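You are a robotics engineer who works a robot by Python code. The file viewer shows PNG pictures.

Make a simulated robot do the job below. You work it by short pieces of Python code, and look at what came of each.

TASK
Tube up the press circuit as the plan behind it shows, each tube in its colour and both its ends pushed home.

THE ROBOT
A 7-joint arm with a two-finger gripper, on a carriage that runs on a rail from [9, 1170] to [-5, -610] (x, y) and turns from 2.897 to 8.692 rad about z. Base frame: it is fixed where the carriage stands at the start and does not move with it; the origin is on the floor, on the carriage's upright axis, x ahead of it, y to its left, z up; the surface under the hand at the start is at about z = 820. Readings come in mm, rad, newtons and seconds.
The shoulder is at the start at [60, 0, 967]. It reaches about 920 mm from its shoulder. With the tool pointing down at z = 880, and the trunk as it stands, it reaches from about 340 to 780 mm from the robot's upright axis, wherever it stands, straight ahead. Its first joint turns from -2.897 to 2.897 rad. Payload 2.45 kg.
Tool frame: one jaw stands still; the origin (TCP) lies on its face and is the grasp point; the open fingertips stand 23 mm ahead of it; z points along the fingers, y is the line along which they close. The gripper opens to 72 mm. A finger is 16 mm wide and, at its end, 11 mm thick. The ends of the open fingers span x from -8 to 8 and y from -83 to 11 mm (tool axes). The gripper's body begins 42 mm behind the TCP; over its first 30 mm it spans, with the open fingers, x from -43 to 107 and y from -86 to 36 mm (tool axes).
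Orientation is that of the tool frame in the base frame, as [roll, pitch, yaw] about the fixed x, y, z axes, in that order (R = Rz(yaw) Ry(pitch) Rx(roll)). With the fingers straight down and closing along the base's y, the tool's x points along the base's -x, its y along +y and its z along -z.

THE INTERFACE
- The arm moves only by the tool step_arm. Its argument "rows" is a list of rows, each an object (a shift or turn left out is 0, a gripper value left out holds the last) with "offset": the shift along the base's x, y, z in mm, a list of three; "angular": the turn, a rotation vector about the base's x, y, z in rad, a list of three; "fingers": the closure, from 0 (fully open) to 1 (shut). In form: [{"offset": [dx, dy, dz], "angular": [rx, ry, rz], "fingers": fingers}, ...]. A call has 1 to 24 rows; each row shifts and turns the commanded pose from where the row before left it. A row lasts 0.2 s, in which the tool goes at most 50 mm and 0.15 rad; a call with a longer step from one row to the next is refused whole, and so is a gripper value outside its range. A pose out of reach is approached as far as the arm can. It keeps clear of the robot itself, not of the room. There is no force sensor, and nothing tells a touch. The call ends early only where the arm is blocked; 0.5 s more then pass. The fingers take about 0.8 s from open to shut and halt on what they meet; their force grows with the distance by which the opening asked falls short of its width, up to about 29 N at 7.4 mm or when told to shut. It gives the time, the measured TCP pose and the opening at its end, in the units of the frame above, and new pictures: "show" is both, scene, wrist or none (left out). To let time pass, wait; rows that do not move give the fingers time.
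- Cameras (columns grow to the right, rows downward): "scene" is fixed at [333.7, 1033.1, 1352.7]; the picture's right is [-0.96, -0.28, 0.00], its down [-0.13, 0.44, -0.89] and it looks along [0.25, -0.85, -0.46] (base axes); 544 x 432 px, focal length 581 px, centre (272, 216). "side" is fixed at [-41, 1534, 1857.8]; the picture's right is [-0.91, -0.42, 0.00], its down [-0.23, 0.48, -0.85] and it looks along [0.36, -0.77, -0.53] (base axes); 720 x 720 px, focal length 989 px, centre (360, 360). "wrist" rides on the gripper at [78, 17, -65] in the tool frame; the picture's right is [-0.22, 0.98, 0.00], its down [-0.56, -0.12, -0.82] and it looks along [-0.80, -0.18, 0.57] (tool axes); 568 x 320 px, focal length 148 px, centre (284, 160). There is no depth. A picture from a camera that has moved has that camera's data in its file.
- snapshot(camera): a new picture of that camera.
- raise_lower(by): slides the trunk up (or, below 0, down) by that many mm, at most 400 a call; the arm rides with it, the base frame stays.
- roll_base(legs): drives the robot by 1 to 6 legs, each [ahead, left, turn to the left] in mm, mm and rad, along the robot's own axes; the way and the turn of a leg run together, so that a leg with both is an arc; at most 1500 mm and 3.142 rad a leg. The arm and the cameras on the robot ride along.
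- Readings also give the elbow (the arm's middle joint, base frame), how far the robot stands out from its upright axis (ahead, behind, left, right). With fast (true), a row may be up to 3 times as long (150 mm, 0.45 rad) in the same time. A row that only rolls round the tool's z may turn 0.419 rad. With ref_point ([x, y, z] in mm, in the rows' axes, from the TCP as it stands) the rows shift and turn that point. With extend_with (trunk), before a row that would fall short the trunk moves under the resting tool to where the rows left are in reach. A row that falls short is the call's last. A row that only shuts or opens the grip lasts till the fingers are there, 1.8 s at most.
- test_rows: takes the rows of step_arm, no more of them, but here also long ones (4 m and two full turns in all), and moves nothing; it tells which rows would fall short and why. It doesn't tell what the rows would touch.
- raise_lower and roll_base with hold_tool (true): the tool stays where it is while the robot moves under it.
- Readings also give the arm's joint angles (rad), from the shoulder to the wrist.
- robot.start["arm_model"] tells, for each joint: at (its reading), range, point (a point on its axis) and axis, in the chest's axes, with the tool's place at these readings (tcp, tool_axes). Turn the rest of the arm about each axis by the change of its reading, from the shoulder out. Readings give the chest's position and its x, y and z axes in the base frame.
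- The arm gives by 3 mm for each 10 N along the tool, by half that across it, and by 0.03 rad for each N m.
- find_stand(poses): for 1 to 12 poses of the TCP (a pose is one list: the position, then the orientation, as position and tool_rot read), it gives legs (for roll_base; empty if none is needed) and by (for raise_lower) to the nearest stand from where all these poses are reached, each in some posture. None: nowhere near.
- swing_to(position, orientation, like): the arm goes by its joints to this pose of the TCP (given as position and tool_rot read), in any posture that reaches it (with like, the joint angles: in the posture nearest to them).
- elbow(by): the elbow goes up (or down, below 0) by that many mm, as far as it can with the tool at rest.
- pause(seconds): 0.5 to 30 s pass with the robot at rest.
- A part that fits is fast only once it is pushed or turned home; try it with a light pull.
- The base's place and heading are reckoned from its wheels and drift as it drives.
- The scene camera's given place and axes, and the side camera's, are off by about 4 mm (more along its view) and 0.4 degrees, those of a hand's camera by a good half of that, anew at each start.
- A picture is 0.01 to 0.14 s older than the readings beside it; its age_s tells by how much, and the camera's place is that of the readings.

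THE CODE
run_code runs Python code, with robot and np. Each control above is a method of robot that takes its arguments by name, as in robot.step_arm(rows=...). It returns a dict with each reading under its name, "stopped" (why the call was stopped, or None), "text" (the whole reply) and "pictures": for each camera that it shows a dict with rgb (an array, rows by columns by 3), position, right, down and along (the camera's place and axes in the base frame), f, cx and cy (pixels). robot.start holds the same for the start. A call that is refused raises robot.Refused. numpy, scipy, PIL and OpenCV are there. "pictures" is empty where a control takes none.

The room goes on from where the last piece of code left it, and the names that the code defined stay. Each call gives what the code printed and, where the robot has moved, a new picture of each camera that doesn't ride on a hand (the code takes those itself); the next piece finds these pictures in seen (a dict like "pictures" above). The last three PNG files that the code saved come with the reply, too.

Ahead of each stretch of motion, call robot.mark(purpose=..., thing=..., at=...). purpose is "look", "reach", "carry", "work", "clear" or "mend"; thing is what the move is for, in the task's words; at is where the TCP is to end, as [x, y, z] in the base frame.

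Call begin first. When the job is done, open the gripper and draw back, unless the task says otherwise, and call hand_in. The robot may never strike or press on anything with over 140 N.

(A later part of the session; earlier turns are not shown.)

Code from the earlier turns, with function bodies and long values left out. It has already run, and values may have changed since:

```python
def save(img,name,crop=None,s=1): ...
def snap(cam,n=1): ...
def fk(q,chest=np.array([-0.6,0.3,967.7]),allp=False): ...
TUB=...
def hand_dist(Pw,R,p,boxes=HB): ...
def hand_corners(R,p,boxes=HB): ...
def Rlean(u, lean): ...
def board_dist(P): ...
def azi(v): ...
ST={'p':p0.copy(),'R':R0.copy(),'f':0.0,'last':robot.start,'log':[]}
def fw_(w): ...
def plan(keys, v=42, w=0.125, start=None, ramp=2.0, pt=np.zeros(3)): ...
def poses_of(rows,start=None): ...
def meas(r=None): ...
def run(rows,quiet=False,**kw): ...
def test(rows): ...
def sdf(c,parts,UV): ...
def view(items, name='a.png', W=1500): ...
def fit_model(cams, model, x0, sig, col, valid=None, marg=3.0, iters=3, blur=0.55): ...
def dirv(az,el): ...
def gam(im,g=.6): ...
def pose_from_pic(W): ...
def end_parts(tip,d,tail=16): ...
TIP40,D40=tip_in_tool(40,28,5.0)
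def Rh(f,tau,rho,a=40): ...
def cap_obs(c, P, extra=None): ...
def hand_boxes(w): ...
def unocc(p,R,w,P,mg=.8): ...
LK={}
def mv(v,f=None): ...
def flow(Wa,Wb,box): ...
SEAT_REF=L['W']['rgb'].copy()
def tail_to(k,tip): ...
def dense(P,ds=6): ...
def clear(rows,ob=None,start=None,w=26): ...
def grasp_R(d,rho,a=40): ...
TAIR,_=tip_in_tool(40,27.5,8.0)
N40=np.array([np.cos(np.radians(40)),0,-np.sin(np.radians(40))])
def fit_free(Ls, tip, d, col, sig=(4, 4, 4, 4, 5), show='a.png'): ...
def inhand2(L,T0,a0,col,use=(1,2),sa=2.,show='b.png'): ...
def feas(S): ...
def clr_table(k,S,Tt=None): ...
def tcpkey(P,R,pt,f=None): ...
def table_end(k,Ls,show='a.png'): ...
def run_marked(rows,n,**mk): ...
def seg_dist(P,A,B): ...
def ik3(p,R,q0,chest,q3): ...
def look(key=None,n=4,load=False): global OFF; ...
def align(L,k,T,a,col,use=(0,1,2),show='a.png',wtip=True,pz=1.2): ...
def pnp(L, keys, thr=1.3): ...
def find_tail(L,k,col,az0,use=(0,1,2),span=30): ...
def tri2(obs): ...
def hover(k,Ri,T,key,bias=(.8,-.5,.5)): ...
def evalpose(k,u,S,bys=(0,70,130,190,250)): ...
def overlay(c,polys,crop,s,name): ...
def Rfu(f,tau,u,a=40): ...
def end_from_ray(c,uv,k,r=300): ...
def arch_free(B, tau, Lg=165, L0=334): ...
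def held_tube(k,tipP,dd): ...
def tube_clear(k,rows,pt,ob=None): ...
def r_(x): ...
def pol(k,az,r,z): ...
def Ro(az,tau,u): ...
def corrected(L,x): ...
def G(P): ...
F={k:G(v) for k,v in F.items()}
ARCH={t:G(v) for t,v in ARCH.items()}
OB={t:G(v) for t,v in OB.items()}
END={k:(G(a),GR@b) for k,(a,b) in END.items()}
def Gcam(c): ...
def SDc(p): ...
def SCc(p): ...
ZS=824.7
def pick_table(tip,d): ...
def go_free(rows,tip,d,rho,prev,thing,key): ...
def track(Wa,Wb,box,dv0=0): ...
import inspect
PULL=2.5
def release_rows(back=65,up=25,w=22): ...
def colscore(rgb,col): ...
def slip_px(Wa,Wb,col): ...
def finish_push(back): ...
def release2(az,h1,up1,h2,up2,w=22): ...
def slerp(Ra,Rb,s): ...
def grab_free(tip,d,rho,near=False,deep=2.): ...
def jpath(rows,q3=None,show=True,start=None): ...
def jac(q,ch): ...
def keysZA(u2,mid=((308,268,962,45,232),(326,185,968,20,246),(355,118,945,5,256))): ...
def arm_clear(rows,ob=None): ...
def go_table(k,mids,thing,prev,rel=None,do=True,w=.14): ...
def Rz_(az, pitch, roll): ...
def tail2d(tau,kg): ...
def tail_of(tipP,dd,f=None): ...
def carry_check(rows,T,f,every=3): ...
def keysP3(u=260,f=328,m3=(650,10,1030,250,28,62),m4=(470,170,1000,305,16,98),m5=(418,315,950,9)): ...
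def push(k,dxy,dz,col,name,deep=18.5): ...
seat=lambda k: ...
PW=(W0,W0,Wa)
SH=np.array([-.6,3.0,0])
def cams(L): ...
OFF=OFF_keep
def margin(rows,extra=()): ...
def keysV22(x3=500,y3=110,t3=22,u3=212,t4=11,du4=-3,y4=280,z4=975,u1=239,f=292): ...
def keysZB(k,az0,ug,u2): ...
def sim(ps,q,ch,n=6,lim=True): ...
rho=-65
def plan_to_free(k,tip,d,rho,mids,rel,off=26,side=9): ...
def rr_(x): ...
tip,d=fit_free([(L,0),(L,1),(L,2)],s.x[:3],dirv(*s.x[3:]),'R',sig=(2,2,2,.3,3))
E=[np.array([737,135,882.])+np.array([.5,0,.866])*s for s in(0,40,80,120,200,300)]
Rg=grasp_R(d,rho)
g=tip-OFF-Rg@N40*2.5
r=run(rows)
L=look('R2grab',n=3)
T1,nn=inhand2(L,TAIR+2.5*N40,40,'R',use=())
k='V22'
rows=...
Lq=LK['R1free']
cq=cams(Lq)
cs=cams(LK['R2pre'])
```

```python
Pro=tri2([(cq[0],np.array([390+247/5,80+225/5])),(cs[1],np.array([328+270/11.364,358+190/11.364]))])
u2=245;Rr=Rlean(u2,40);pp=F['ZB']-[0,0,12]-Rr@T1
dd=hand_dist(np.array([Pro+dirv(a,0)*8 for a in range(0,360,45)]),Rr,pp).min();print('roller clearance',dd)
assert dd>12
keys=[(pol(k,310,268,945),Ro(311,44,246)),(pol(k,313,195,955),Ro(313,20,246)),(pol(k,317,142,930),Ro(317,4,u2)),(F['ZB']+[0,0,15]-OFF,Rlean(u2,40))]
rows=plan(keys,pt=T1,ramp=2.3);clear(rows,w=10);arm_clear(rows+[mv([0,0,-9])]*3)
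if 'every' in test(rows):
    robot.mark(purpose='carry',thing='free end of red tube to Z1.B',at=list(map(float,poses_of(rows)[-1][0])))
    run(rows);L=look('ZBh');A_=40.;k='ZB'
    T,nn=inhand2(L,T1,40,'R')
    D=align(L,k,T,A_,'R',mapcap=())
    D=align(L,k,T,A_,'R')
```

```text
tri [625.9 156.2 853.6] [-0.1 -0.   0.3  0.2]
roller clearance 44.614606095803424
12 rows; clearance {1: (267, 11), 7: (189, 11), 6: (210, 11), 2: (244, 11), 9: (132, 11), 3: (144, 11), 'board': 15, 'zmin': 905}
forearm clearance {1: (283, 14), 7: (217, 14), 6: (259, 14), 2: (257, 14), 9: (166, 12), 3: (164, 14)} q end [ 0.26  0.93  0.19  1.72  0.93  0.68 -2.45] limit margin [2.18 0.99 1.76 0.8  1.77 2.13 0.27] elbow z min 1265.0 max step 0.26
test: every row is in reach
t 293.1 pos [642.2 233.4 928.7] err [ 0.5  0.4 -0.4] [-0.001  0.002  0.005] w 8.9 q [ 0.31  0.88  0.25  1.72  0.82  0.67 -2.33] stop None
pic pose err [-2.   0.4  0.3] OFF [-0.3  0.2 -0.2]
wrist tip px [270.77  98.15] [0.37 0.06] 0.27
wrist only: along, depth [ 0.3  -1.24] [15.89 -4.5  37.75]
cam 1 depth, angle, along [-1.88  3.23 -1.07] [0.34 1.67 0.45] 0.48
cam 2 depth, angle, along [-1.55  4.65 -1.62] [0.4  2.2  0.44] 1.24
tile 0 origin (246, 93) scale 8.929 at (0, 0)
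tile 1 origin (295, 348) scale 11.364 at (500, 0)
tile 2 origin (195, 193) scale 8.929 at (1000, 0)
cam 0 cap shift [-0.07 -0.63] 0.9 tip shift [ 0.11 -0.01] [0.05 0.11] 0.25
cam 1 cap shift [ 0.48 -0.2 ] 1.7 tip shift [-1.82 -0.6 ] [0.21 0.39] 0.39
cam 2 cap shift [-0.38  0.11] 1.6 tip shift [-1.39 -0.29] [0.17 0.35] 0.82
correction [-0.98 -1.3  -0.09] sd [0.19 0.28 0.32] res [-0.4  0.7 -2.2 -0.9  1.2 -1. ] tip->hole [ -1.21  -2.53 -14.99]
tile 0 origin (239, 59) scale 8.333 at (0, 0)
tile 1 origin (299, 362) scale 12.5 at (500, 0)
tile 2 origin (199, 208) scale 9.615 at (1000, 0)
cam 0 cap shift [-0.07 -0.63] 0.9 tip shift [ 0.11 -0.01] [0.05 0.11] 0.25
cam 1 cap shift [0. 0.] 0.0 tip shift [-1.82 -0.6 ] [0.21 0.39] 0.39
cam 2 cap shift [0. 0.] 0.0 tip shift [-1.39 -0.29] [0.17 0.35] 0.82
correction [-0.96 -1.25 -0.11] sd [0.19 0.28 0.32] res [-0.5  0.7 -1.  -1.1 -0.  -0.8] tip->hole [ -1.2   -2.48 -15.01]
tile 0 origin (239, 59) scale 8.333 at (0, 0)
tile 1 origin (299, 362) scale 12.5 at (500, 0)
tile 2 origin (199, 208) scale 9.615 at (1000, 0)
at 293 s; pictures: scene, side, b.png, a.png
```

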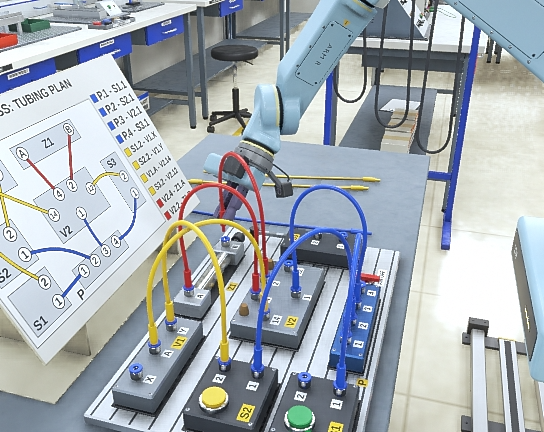

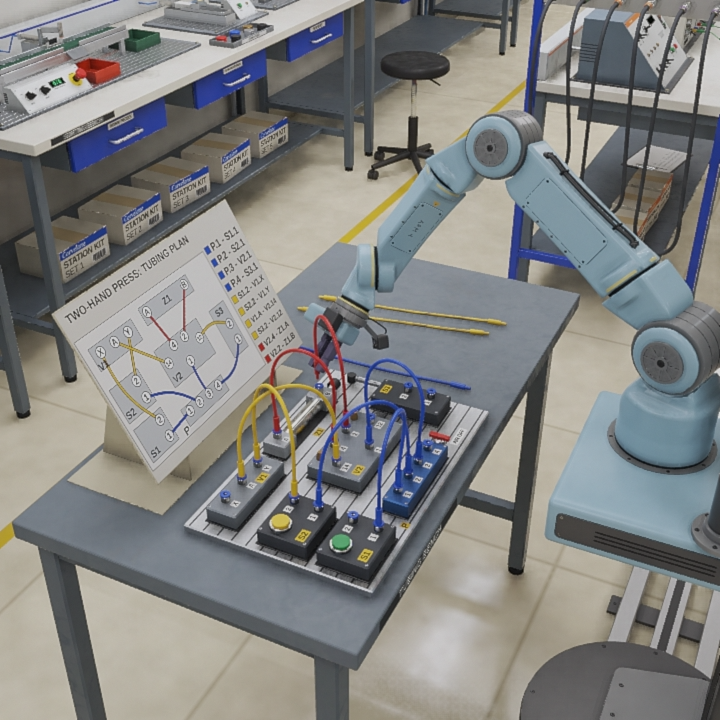

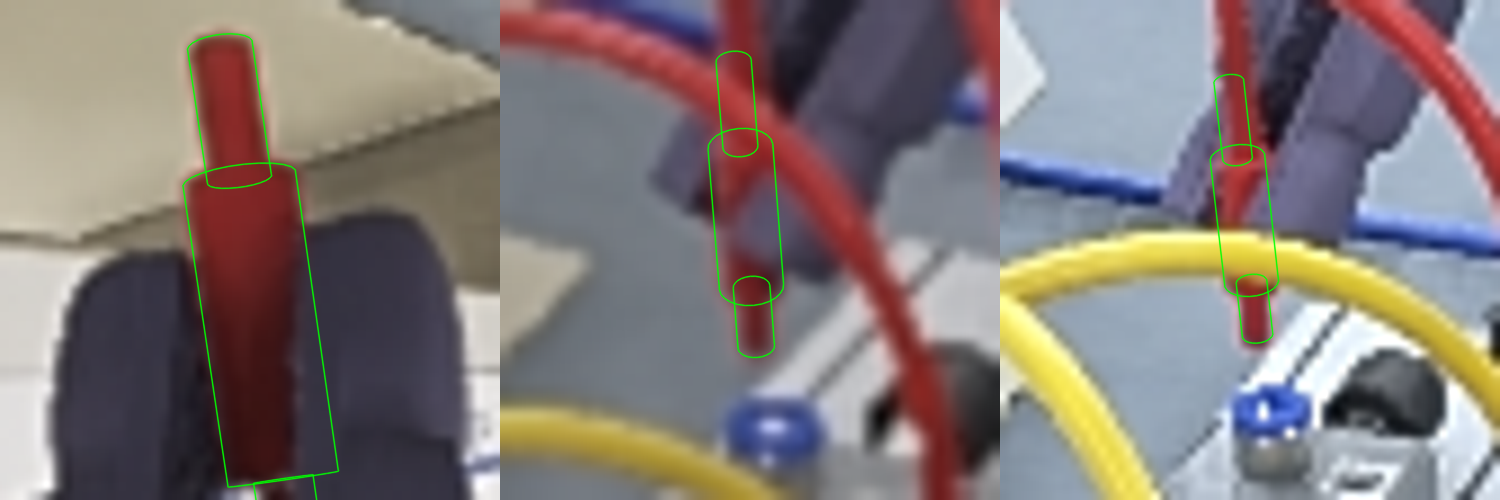

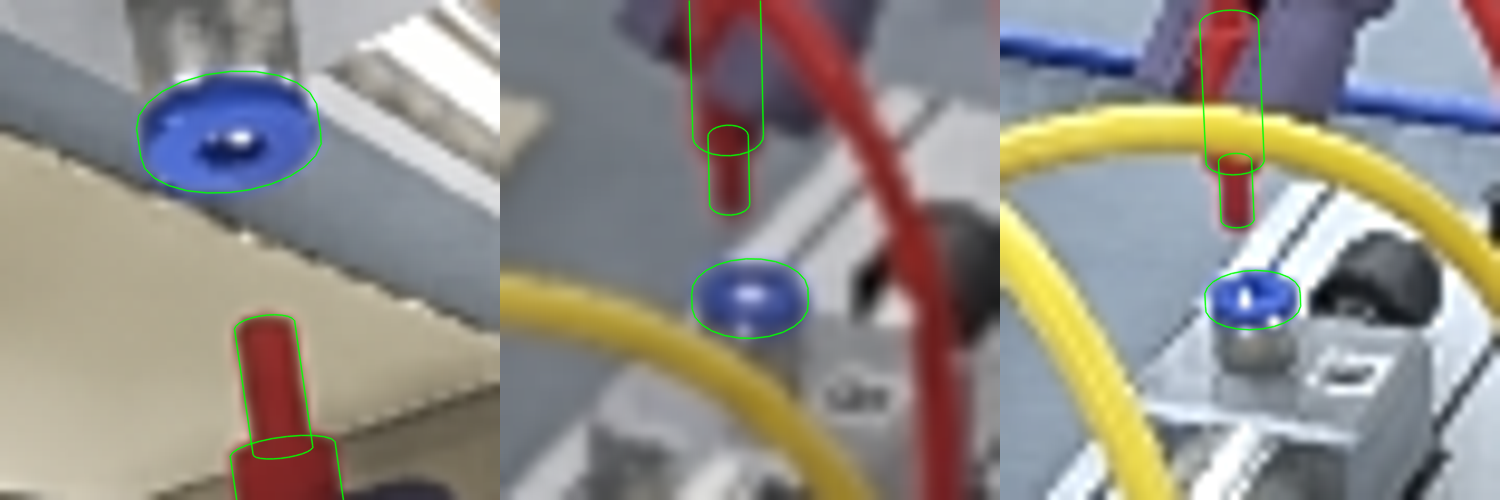

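```python
push('ZB',(-1.2,-2.5),15.0,'R','red tube in Z1.B')
L=look('ZBs',load=True)
view([(c,F['ZB']+[0,0,8],h) for c,h in zip(cams(L),(30,20,26))],'a.png')
```

```text
t 294.6 pos [640.3 230.4 911.5] err [-0.2 -0.1  4.4] [ 0.003 -0.003  0.001] w 8.9 q [ 0.32  0.92  0.26  1.72  0.86  0.65 -2.38] stop None
depth after 7 mm: 3.5
pressed: depth 10.5 give 8.0 slip px 0.7 None
t 296.9 pos [639.7 229.3 903.7] err [-0.8 -1.2 -2.3] [-0.001  0.012  0.008] w 6.6 q [ 0.32  0.94  0.25  1.71  0.84  0.65 -2.37] stop None
pulled: collar moved px (array([1.22, 0.78]), 0.931)
pic pose err [-0.5 -0.  -2.2] OFF [-0.3  0.2 -0.2]
tile 0 origin (244, 93) scale 8.333 at (0, 0)
tile 1 origin (299, 362) scale 12.5 at (500, 0)
tile 2 origin (199, 208) scale 9.615 at (1000, 0)
at 297 s; pictures: scene, side, b.png, a.png
```

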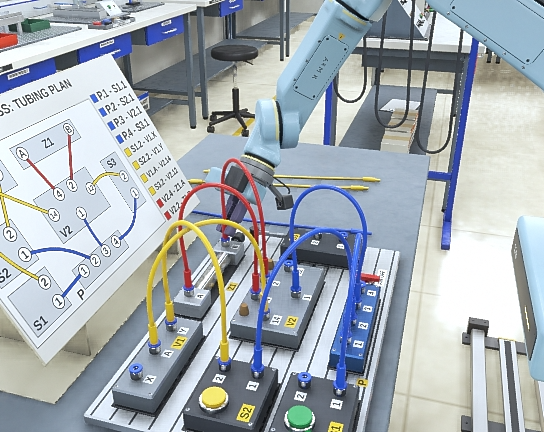

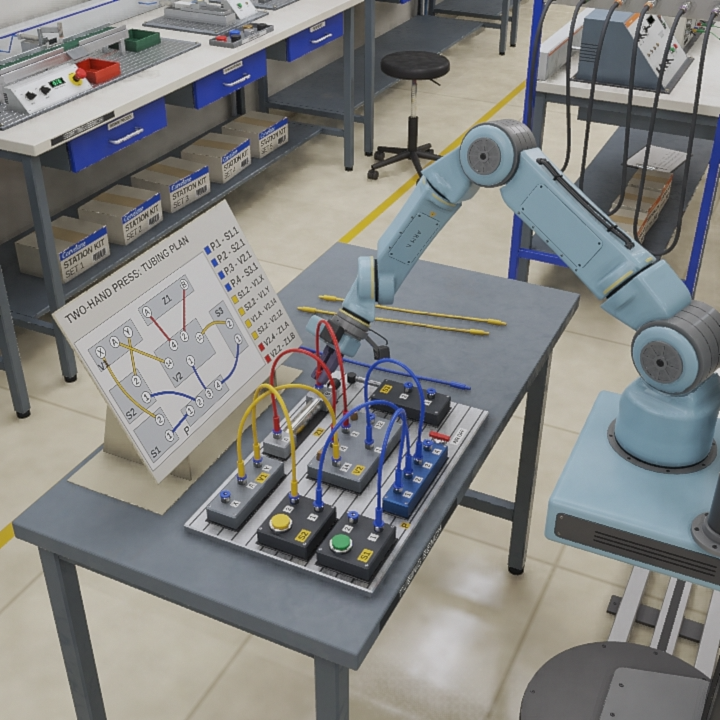

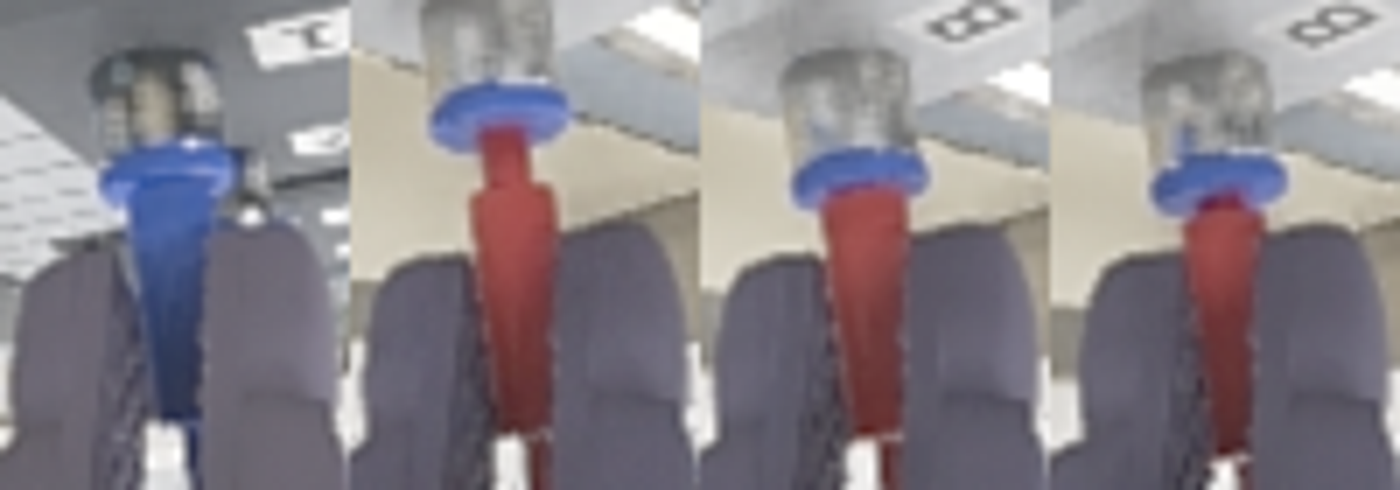

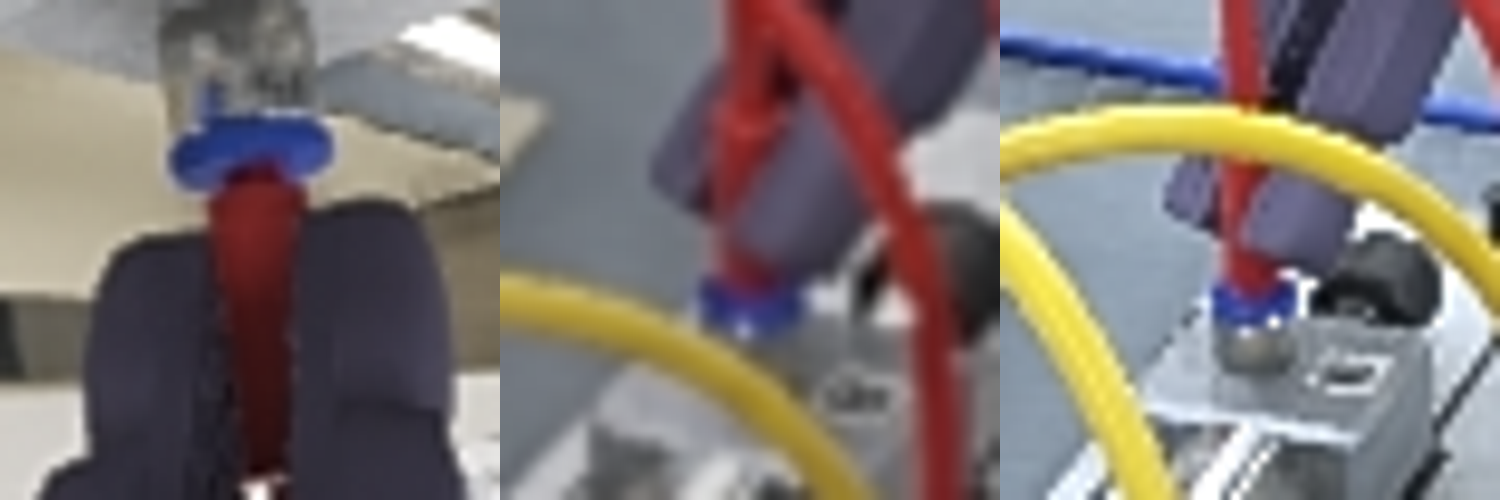

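```python
def regrip(k,depth,name,relax):
    R=ST['R'];Tt=TAIR+3.5*N40;Tt[1]=-4.7
    tipw=F[k]-[0,0,depth];pt_=tipw-R@Tt-OFF;print('move',(pt_-ST['p']).round(1),(R.T@(pt_-ST['p'])).round(1))
    robot.mark(purpose='mend',thing='regrip '+name,at=list(map(float,pt_)))
    dlt=pt_-ST['p']-[0,0,relax]
    run([mv([0,0,relax]),mv([0,0,0],fw_(17)),mv(R@[0,2.5,0]),mv(dlt*.5),mv(dlt*.5)]);L=look(k+'r',n=3)
    cs=cams(L);view([(c,F[k]+[0,0,14],h,end_parts(tipw,np.array([0,0,-1.]))[1:]) for c,h in zip(cs,(36,22,28))],'a.png')
    p,R2=L['pose'];print('tip in tool',(R2.T@(tipw-p)).round(1),'want',Tt-[0,2.5,0]);return L
L=regrip('ZB',9.1,'red tube at Z1.B',-2.3)
p,R=L['pose'];c=cams(L)[0]
print(fit_model([c],lambda x,j:end_parts(F['ZB']+R@[0,x[1],0]+[0,0,x[0]-9.1],np.array([0,0,-1.]))[1:],[0,0],(2,2),'R',unocc(p,R,L['w'],F['ZB']+[0,0,14])))
o=cap_obs(c,F['ZB'],lambda i,c_,UV:sdf(c_,end_parts(F['ZB']-[0,0,1],np.array([0,0,-1.]))[:1]+end_parts(F['ZB']-[0,0,9.1],np.array([0,0,-1.]))[1:],UV)>1.5);print('cap shift in tool',R.T@(o[2]-F['ZB']),o[1])
```

```text
move [1.6 3.9 0. ] [-3.2  0.2  2.7]
t 298.4 pos [640.7 234.9 906.5] err [ 0.8 -0.5  0.5] [0.005 0.002 0.002] w 16.7 q [ 0.32  0.93  0.27  1.73  0.86  0.63 -2.38] stop None
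pic pose err [0.8 1.6 0.8] OFF [-0.2  0.2 -0.1]
tile 0 origin (235, 90) scale 6.944 at (0, 0)
tile 1 origin (297, 357) scale 11.364 at (500, 0)
tile 2 origin (197, 203) scale 8.929 at (1000, 0)
tip in tool [19.2 -6.8 36.7] want [18.48617036 -7.2        36.67416467]
(array([-0.14782889, -1.07934178]), array([0.07750075, 0.05196059]), np.float64(1.3318328836003368))
cap shift in tool [0.46555622 0.06160488 0.67243417] 1.434014961145356
at 298 s; pictures: scene, side, a.png
```

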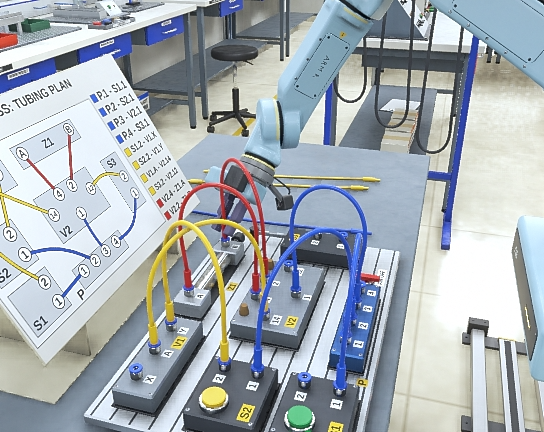

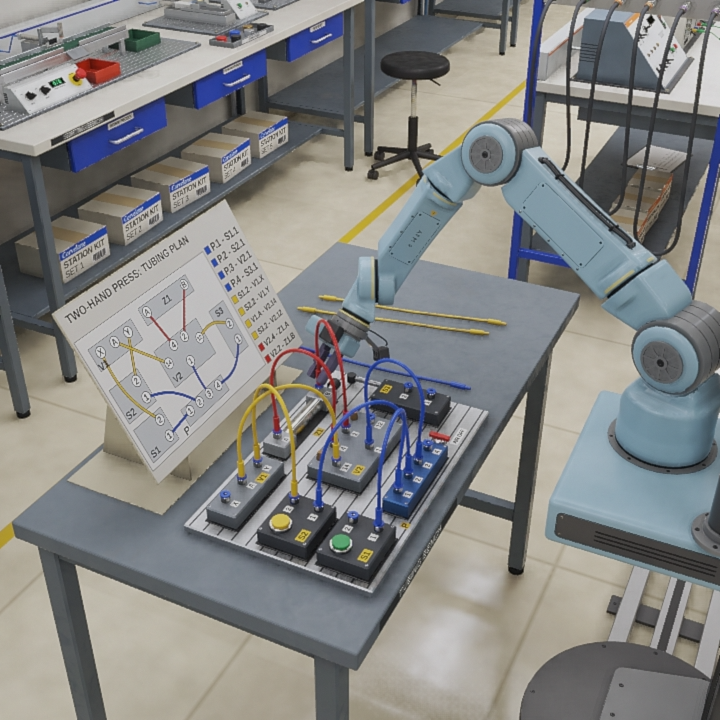

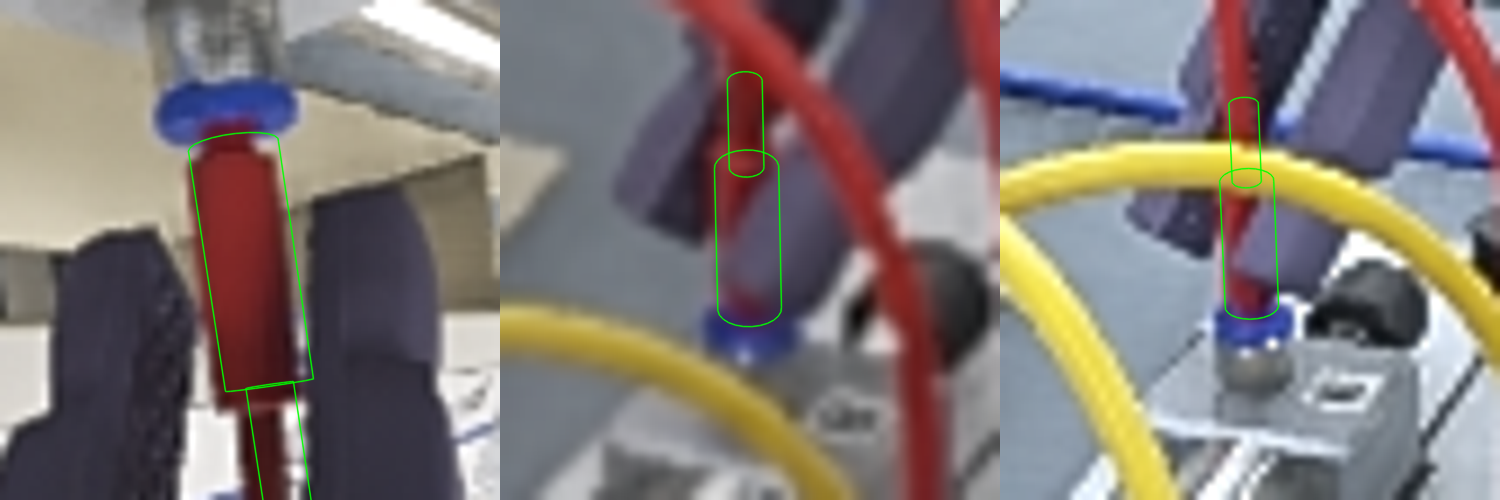

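```python
def repress(k,depth,col,name,dy=-3.0,dn=0.,deep=18.3):
    global PW
    R=ST['R'];run([mv(R@([0,dy,0]-N40*dn),fw_(13)),mv([0,0,0],1)])
    W0=snap('wrist',3)
    robot.mark(purpose='work',thing='push '+name+' home',at=list(map(float,ST['p']-[0,0,10.6-depth])))
    z0=ST['p'][2]+OFF[2]+depth;dz=deep-depth
    r=robot.step_arm(rows=[mv([0,0,-dz/4])]*4);ST['last']=r;ST['p']=ST['p']-[0,0,dz]
    Wa=snap('wrist',3);d1=z0-(meas()[0][2]+pose_from_pic(Wa)[0][2])/2;sp=slip_px(W0,Wa,col);print('pressed: depth',round(d1,1),'give',round(deep-d1,1),'slip px',round(sp,1),r['stopped'],r['width'])
    PW=(W0,W0,Wa)
    if sp<2 and deep-d1>5.5:finish_push(deep-10.6-(sp/1.35 if sp>.8 else 0),col)
    else:save(np.hstack([gam(x)[85:165,250:300] for x in(SEAT_REF,W0['rgb'],Wa['rgb'])]),'b.png',s=7)
def finish_push(back,col=None):
    # unload first, look whether the sleeve has crept in the fingers, then pull lightly
    W0,W,Wa=PW
    run([mv([0,0,back*.4]),mv([0,0,back*.35])],quiet=True)
    Wm=snap('wrist',2);sp=slip_px(Wa,Wm,col) if col else 0;print('creep px',round(sp,1),'w',ST['last']['width'])
    rest=back*.25-(sp/1.35 if sp>.8 else 0)
    run([mv([0,0,(rest+PULL)/2])]*2)
    Wb=snap('wrist',3)
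    save(np.hstack([gam(x)[85:155,250:300] for x in(SEAT_REF,W['rgb'],Wa['rgb'],Wb['rgb'])]),'b.png',s=7)
    try:print('pulled: collar moved px',flow(Wa,Wb,(258,88,286,108)))
    except Exception as e:print('flow failed')
repress('ZB',7.9,'R','red tube in Z1.B',dy=-3.0)
L=look('ZBs',load=True)
view([(c,F['ZB']+[0,0,8],h) for c,h in zip(cams(L),(30,20,26))],'a.png')
```

```text
t 299.1 pos [641.5 234.2 906.4] err [-1.1  0.   0.4] [0.006 0.004 0.   ] w 9.0 q [ 0.32  0.93  0.26  1.72  0.85  0.64 -2.37] stop None
pressed: depth 12.1 give 6.2 slip px 0.8 None 9.0
creep px 0.1 w 9.0
t 301.4 pos [642.4 233.8 901.5] err [-0.2 -0.4 -3.7] [0.002 0.01  0.002] w 9.0 q [ 0.32  0.94  0.26  1.71  0.85  0.64 -2.37] stop None
pulled: collar moved px (array([-0.33,  0.44]), 0.95)
pic pose err [-1.7  0.8 -3.9] OFF [-0.2  0.2 -0.1]
tile 0 origin (243, 95) scale 8.333 at (0, 0)
tile 1 origin (299, 362) scale 12.5 at (500, 0)
tile 2 origin (199, 208) scale 9.615 at (1000, 0)
at 301 s; pictures: scene, side, b.png, a.png
```

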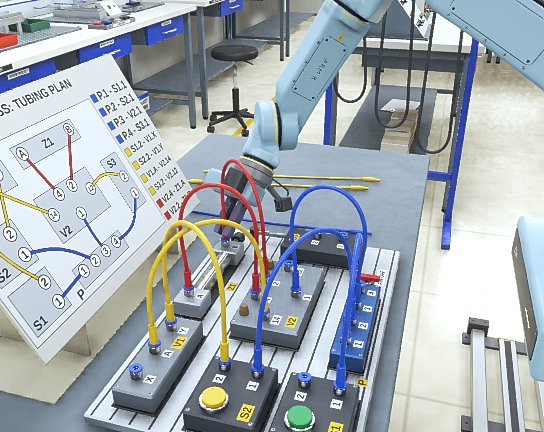

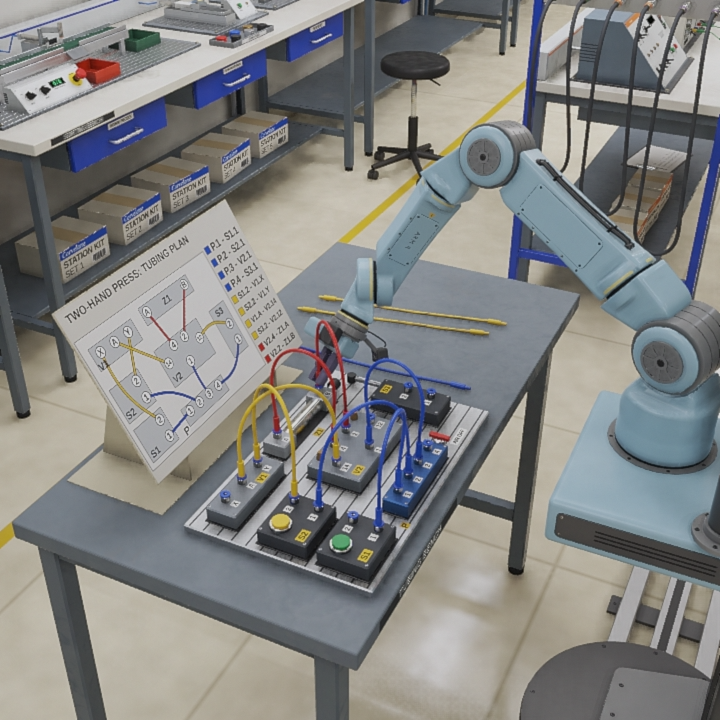

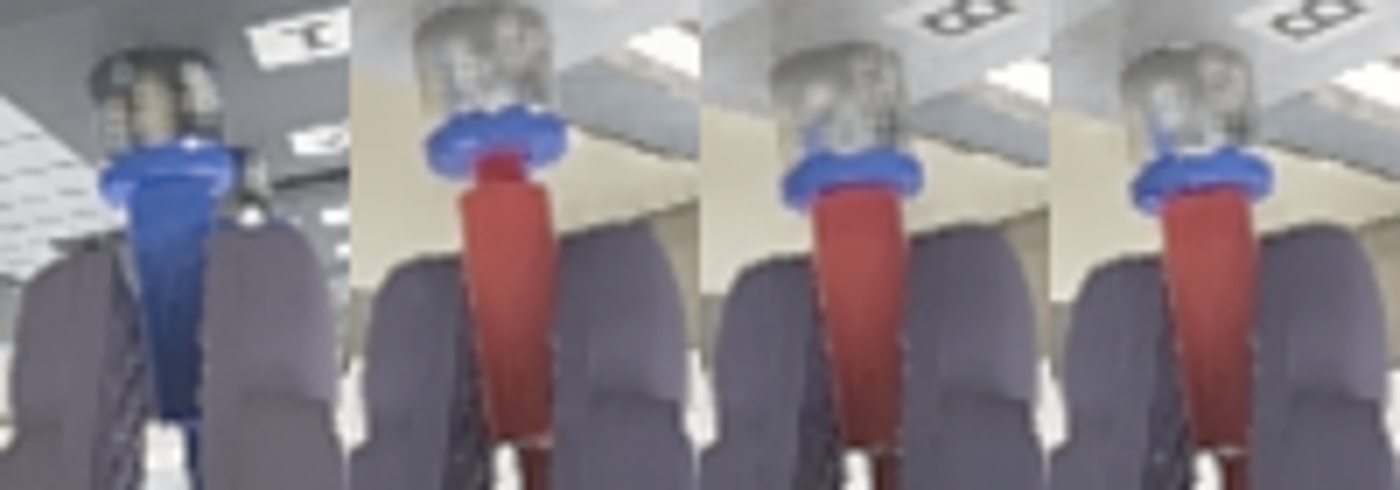

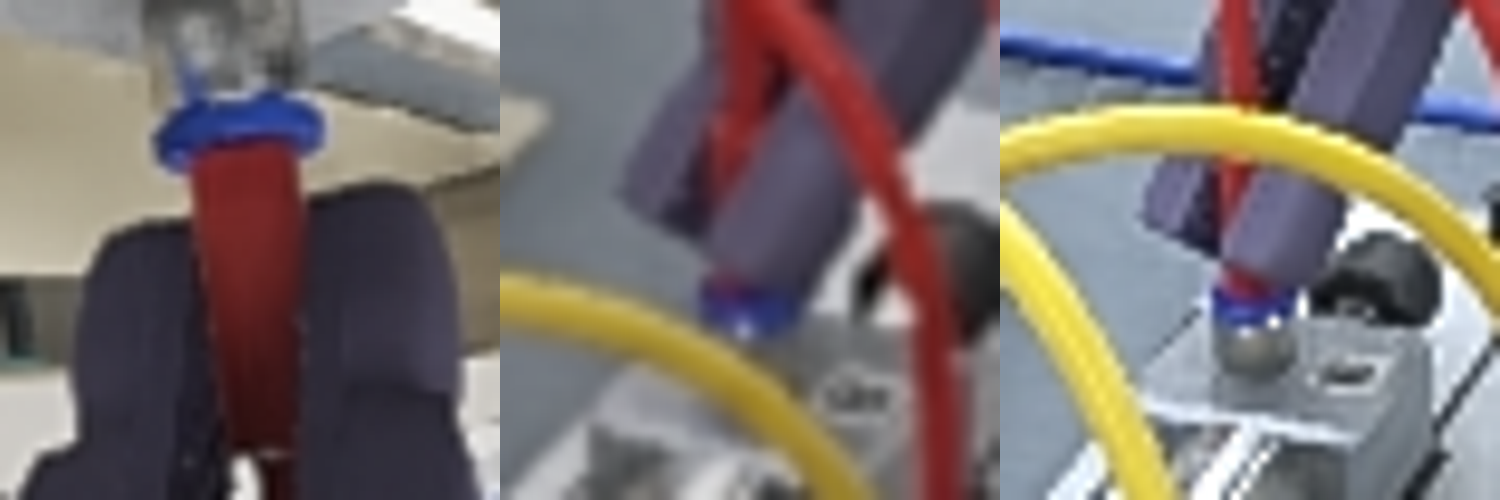

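```python
src=inspect.getsource(push).replace("finish_push(deep-10.6-(sp/1.35 if sp>.8 else 0))","finish_push(deep-10.6-(sp/1.35 if sp>.8 else 0),col)");exec(src)
OB[10]=dense(ARCH[10]);S0=[1,2,3,6,7,9,10]
AD={t:dense(ARCH[t]) for t in ARCH}
def hand_tab(k,S,us,by=201,Tt=TIP40):
    o={}
    for u in us:
        R=Rlean(u,40);p=F[k]-[0,0,10.5]-R@Tt
        c=min(min(hand_dist(AD[t][np.linalg.norm(AD[t]-F[k],axis=1)>(75 if k in TUB[t][:2] else 0)],R,p+[0,0,dz]).min()-3 for dz in((0,) if k in TUB[t][:2] else (0,30))) for t in S)
        ch=np.array([0,by,1091.]);best_=9
        for q3,q5,q6,q7 in((1,.7,-.3,-2),(.2,1,.6,-2),(-.6,-.7,.5,0),(.6,-1,-.6,.5),(0,0,-.8,-1)):
            q=ik3(p,R,np.array([-np.arctan2(p[1]-by,p[0])+q3*.7,1.,q3,2.,q5,q6,q7]),ch,q3)
            if np.linalg.norm(fk(q,ch)[0]-p)<.5:best_=min(best_,q[3])
        o[u]=(int(c),round(float(best_),2))
    print(k,S,'by',by,o)
def tail_tab(k,S,fs):
    o={}
    for f in fs:
        P=tail_of(F[k]-[0,0,10.5],np.array([0,0,-1.]),f)[8:];o[f]=int(min([np.linalg.norm(P[:,None]-AD[t][None],axis=2).min()-6 for t in S]+[board_dist(P).min()]))
    print(' tail',k,o)
print('8 first');hand_tab('V212',S0,range(195,271,15));tail_tab('V212',S0,range(240,341,10));hand_tab('S32',S0+[8],range(195,331,15))
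hand_tab('P4',S0+[8],range(225,286,10));hand_tab('P4',S0+[8],range(205,256,10),by=0);tail_tab('P4',S0+[8],range(260,341,10));hand_tab('S31',S0+[8,4],range(210,301,15))
print('4 first');tail_tab('P4',S0,range(290,351,10));hand_tab('V212',S0+[4],range(225,316,10));tail_tab('V212',S0+[4],range(200,341,10));hand_tab('S32',S0+[4,8],range(225,331,15))
```

```text
8 first
V212 [1, 2, 3, 6, 7, 9, 10] by 201 {195: (27, 2.39), 210: (35, 2.36), 225: (40, 2.31), 240: (41, 2.22), 255: (39, 2.11), 270: (27, 1.99)}
 tail V212 {240: 44, 250: 44, 260: 44, 270: 44, 280: 44, 290: 44, 300: 43, 310: 43, 320: 38, 330: -17, 340: -47}
S32 [1, 2, 3, 6, 7, 9, 10, 8] by 201 {195: (10, 2.45), 210: (10, 2.39), 225: (9, 2.31), 240: (9, 2.2), 255: (9, 2.08), 270: (9, 1.96), 285: (9, 1.85), 300: (9, 1.74), 315: (10, 1.65), 330: (10, 1.58)}
P4 [1, 2, 3, 6, 7, 9, 10, 8] by 201 {225: (22, 9.0), 235: (24, 9.0), 245: (27, 2.56), 255: (30, 2.49), 265: (31, 2.42), 275: (26, 2.34), 285: (12, 2.27)}
P4 [1, 2, 3, 6, 7, 9, 10, 8] by 0 {205: (19, 2.38), 215: (20, 2.41), 225: (22, 2.41), 235: (24, 2.4), 245: (27, 2.37), 255: (30, 2.33)}
 tail P4 {260: 34, 270: 34, 280: 34, 290: 34, 300: 7, 310: 10, 320: 34, 330: 22, 340: 4}
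S31 [1, 2, 3, 6, 7, 9, 10, 8, 4] by 201 {210: (11, 2.52), 225: (12, 2.44), 240: (14, 2.33), 255: (13, 2.22), 270: (13, 2.11), 285: (10, 2.0), 300: (1, 1.9)}
4 first
 tail P4 {290: 34, 300: 34, 310: 34, 320: 34, 330: 34, 340: 8, 350: 23}
V212 [1, 2, 3, 6, 7, 9, 10, 4] by 201 {225: (-35, 2.31), 235: (-33, 2.25), 245: (-27, 2.18), 255: (-15, 2.11), 265: (1, 2.03), 275: (21, 1.94), 285: (13, 1.86), 295: (8, 1.78), 305: (17, 1.7), 315: (5, 1.63)}
 tail V212 {200: 26, 210: 27, 220: 18, 230: 3, 240: 4, 250: 24, 260: 44, 270: 44, 280: 44, 290: 44, 300: 43, 310: 43, 320: 38, 330: -17, 340: -47}
S32 [1, 2, 3, 6, 7, 9, 10, 4, 8] by 201 {225: (-5, 2.31), 240: (2, 2.2), 255: (9, 2.08), 270: (9, 1.96), 285: (9, 1.85), 300: (9, 1.74), 315: (10, 1.65), 330: (10, 1.58)}
at 301 s; pictures: none, as the robot has not moved
```

```python
for nm in('Y3n','Y2n'):
    tip,d=END[nm];tip,d=fit_free([(L,1),(L,2)],np.r_[tip[:2]+SH[:2],ZS],d,'Y',sig=(5,5,.3,6,1.),show='a.png' if nm=='Y3n' else None);END[nm]=(tip+[-1.5,0,0],d);print(nm,tip,azi(d))
PULL=3.6
mids=[(np.array([585,70,985.]),Rlean(222,8)),(np.array([525,-95,930.]),Rlean(196,-38))]
rows=go_table('Y3n',mids,'yellow tube','red tube at Z1.B',do=False)
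```

```text
end [ 462.1 -142.7  824.7  192.8   -0.1] sd [0.26 0.6  0.28 1.58 0.77] rms 0.31
tile 0 origin (459, 312) scale 17.5 at (0, 0)
tile 1 origin (339, 168) scale 17.5 at (700, 0)
Y3n [ 462.07020636 -142.73067652  824.65323836] 192.81876508001048
end [ 442.7 -194.8  824.7  187.4   -0.2] sd [0.25 0.63 0.28 1.6  0.75] rms 0.33
Y2n [ 442.69569102 -194.76267448  824.67162516] 187.40046155391428
17 rows; clearance {1: (268, 0), 7: (191, 0), 6: (219, 0), 2: (243, 0), 9: (141, 0), 3: (145, 0), 10: (6, 0), 'board': 63, 'zmin': 850}
forearm clearance {1: (280, 2), 7: (214, 2), 6: (256, 2), 2: (254, 2), 9: (163, 2), 3: (160, 2), 10: (37, 0)} q end [ 0.11  1.35 -0.76  1.19 -0.37  1.69 -1.41] limit margin [2.51 0.71 1.8  0.77 1.99 1.17 0.62] elbow z min 1155.0 max step 0.14
test: every row is in reach
at 301 s; pictures: scene, side, a.png
```

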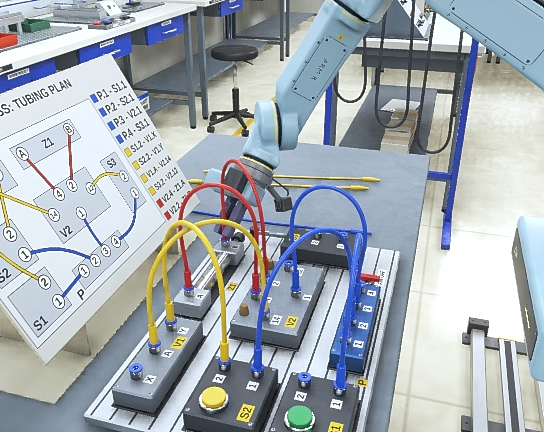

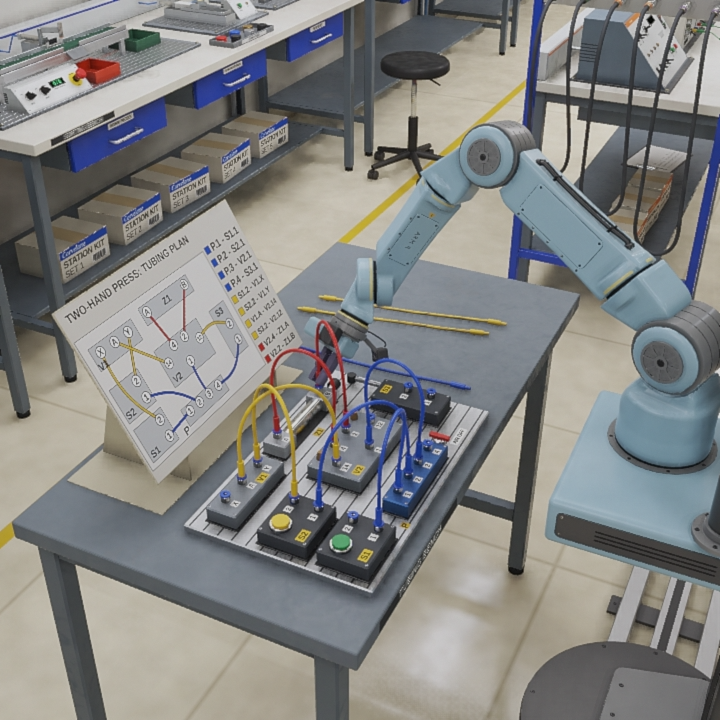

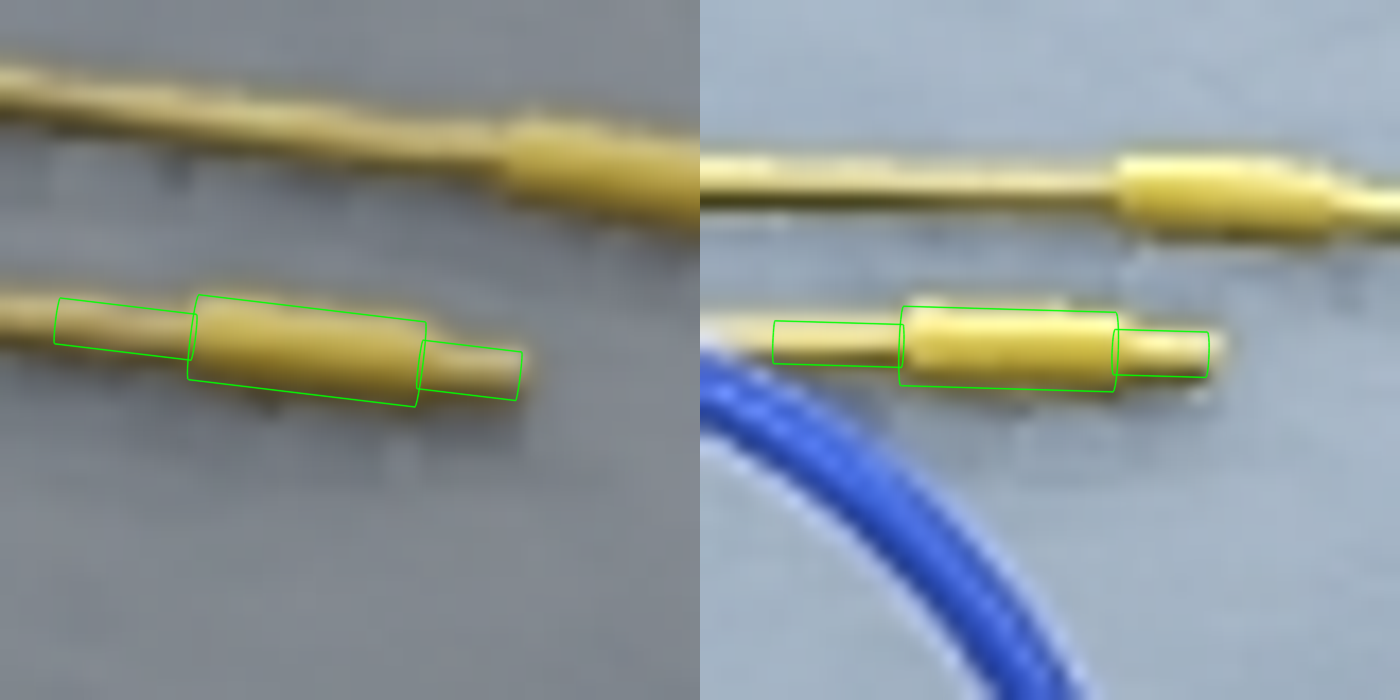

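```python
rows=go_table('Y3n',mids,'yellow tube','red tube at Z1.B');PULL=2.5
L=look('Y3pre')
tip,d=END['Y3n'];tip,d=fit_free([(L,0)],np.r_[tip[:2],ZS],d,'Y',sig=(5,5,.3,4,1.0));print(tip,azi(d),L['pose'][0]-ST['p'])
cs=cams(L);view([(cs[1],F[k]+[0,0,10],22) for k in('V22','ZB','ZA')]+[(cs[2],F[k]+[0,0,10],26) for k in('V22','ZB','ZA')],'b.png')
```

```text
17 rows; clearance {1: (268, 0), 7: (191, 0), 6: (219, 0), 2: (243, 0), 9: (141, 0), 3: (145, 0), 10: (6, 0), 'board': 63, 'zmin': 850}
forearm clearance {1: (280, 2), 7: (214, 2), 6: (256, 2), 2: (254, 2), 9: (163, 2), 3: (160, 2), 10: (37, 0)} q end [ 0.11  1.35 -0.76  1.19 -0.37  1.69 -1.41] limit margin [2.51 0.71 1.8  0.77 1.99 1.17 0.62] elbow z min 1155.0 max step 0.14
test: every row is in reach
t 306.9 pos [ 496.3 -120.1  870.3] err [-0.8  0.2 -0.4] [ 0.004  0.001 -0.002] w 23.3 q [ 0.12  1.35 -0.76  1.19 -0.37  1.69 -1.42] stop None
pic pose err [-2.1  0.  -0.2] OFF [-0.4  0.3 -0.2]
end [ 460.1 -142.4  824.7  192.    -1.9] sd [0.14 0.12 0.3  0.49 1.86] rms 0.38
tile 0 origin (240, 96) scale 10.606 at (0, 0)
[ 460.09225509 -142.42948765  824.73571493] 192.0318952901916 [-0.95252038  0.22234514 -0.26300713]
tile 0 origin (324, 398) scale 11.364 at (0, 0)
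tile 1 origin (297, 359) scale 11.364 at (500, 0)
tile 2 origin (255, 404) scale 11.364 at (1000, 0)
tile 3 origin (239, 243) scale 9.615 at (0, 500)
tile 4 origin (199, 207) scale 9.615 at (500, 500)
tile 5 origin (162, 255) scale 9.615 at (1000, 500)
at 307 s; pictures: scene, side, a.png, b.png
```

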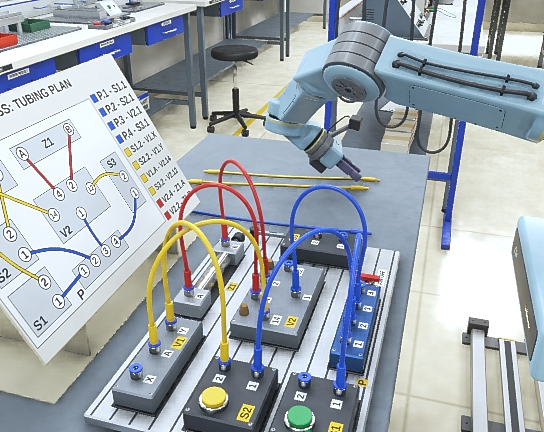

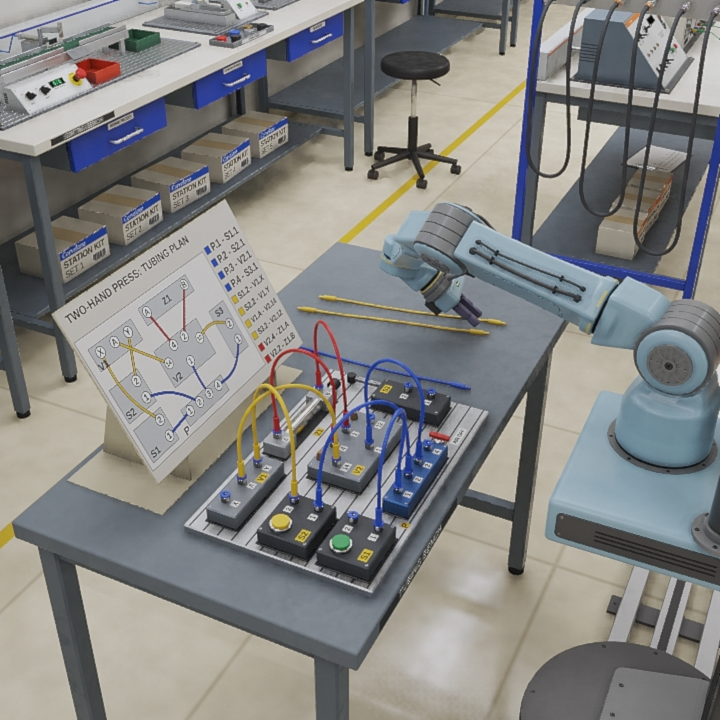

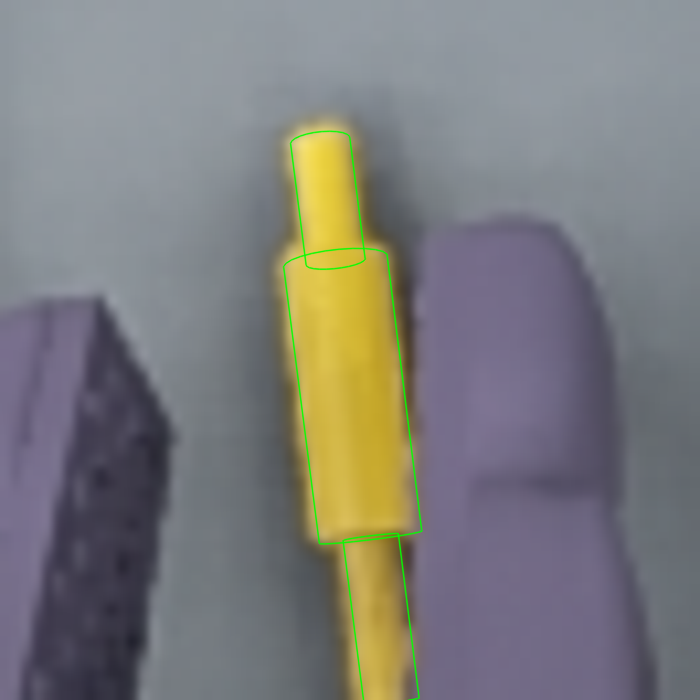

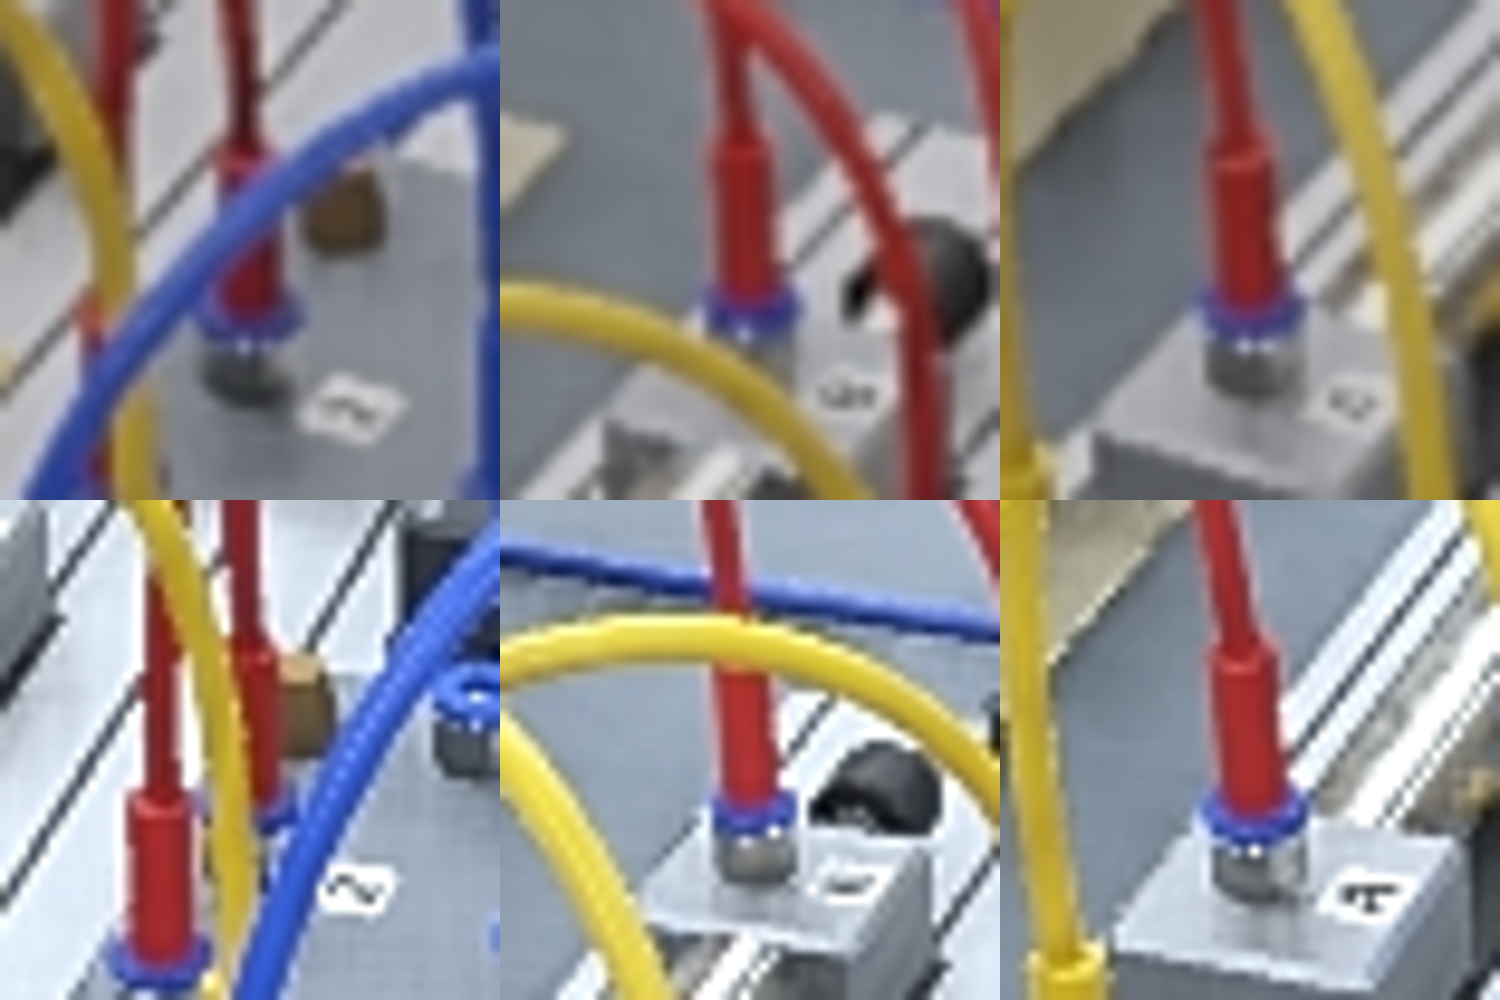

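```python
robot.mark(purpose='reach',thing='yellow tube',at=list(map(float,tip-Rlean(azi(d),-50)@TIP40)))
OFF_keep=OFF.copy();OFF=L['pose'][0]-ST['p']
Rg=pick_table(tip,d);OFF=OFF_keep
T=np.array([12.9,-4.55,42.1]);A_=40.4;f0=azi(d)+180;k='V212'
FIT=lambda ex:np.array([F[j]+dirv(a,0)*8 for j in F if j not in ex for a in range(0,360,60)]+[[405+s,275,866] for s in(-15,0,15)]+[Pro])
def keys8(u1,f):
    return [(np.r_[tip[:2]+[2,0],ZS+35],Rh(f0,86,0)),(np.array([510,-132,985.]),Rh(f0-6,48,16)),(np.array([520,50,1005.]),Rfu(318,22,205)),(np.array([526,235,965.]),Rfu(f+2,11,u1-2)),(F[k]+[0,-3,45],Rfu(f,3.5,u1)),(F[k]+[0,0,13]-OFF,Rlean(u1,A_))]
for u1 in(205,215,225,235):
    rw=plan(keys8(u1,u1+60),pt=T,w=.135,ramp=2.5);mg,o=margin(rw,[mv([0,0,-8])]*3);p,R=poses_of(rw)[-1]
    print(u1,len(rw),mg.round(2),o[-1].round(2),'fittings',hand_dist(FIT([k]),R,p-[0,0,25],hand_boxes(10)).min().round())
```

```text
t 308.7 pos [ 498.6 -129.3  840.8] err [-0.8 -1.   0.3] [-0.002  0.004  0.002] w 9.4 q [ 0.16  1.41 -0.75  1.11 -0.37  1.7  -1.4 ] stop None
205 22 [2.41 0.67 1.82 0.15 0.54 1.17 0.  ] [  -0.45    0.79   -0.43    2.39    2.3     0.97   -3.   1352.12] fittings 17.0
215 22 [2.4  0.67 1.82 0.2  0.8  1.17 0.  ] [  -0.46    0.83   -0.53    2.36    2.03    1.08   -3.   1342.9 ] fittings 36.0
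225 22 [2.28 0.67 1.8  0.24 1.06 1.17 0.  ] [  -0.58    0.94   -0.76    2.31    1.74    1.34   -3.   1310.81] fittings 36.0
235 22 [1.51 0.67 0.8  0.01 0.67 1.17 0.  ] [   1.35   -0.08    1.77    2.25    2.19   -1.06   -3.   1496.48] fittings 14.0
at 309 s; pictures: scene, side
```

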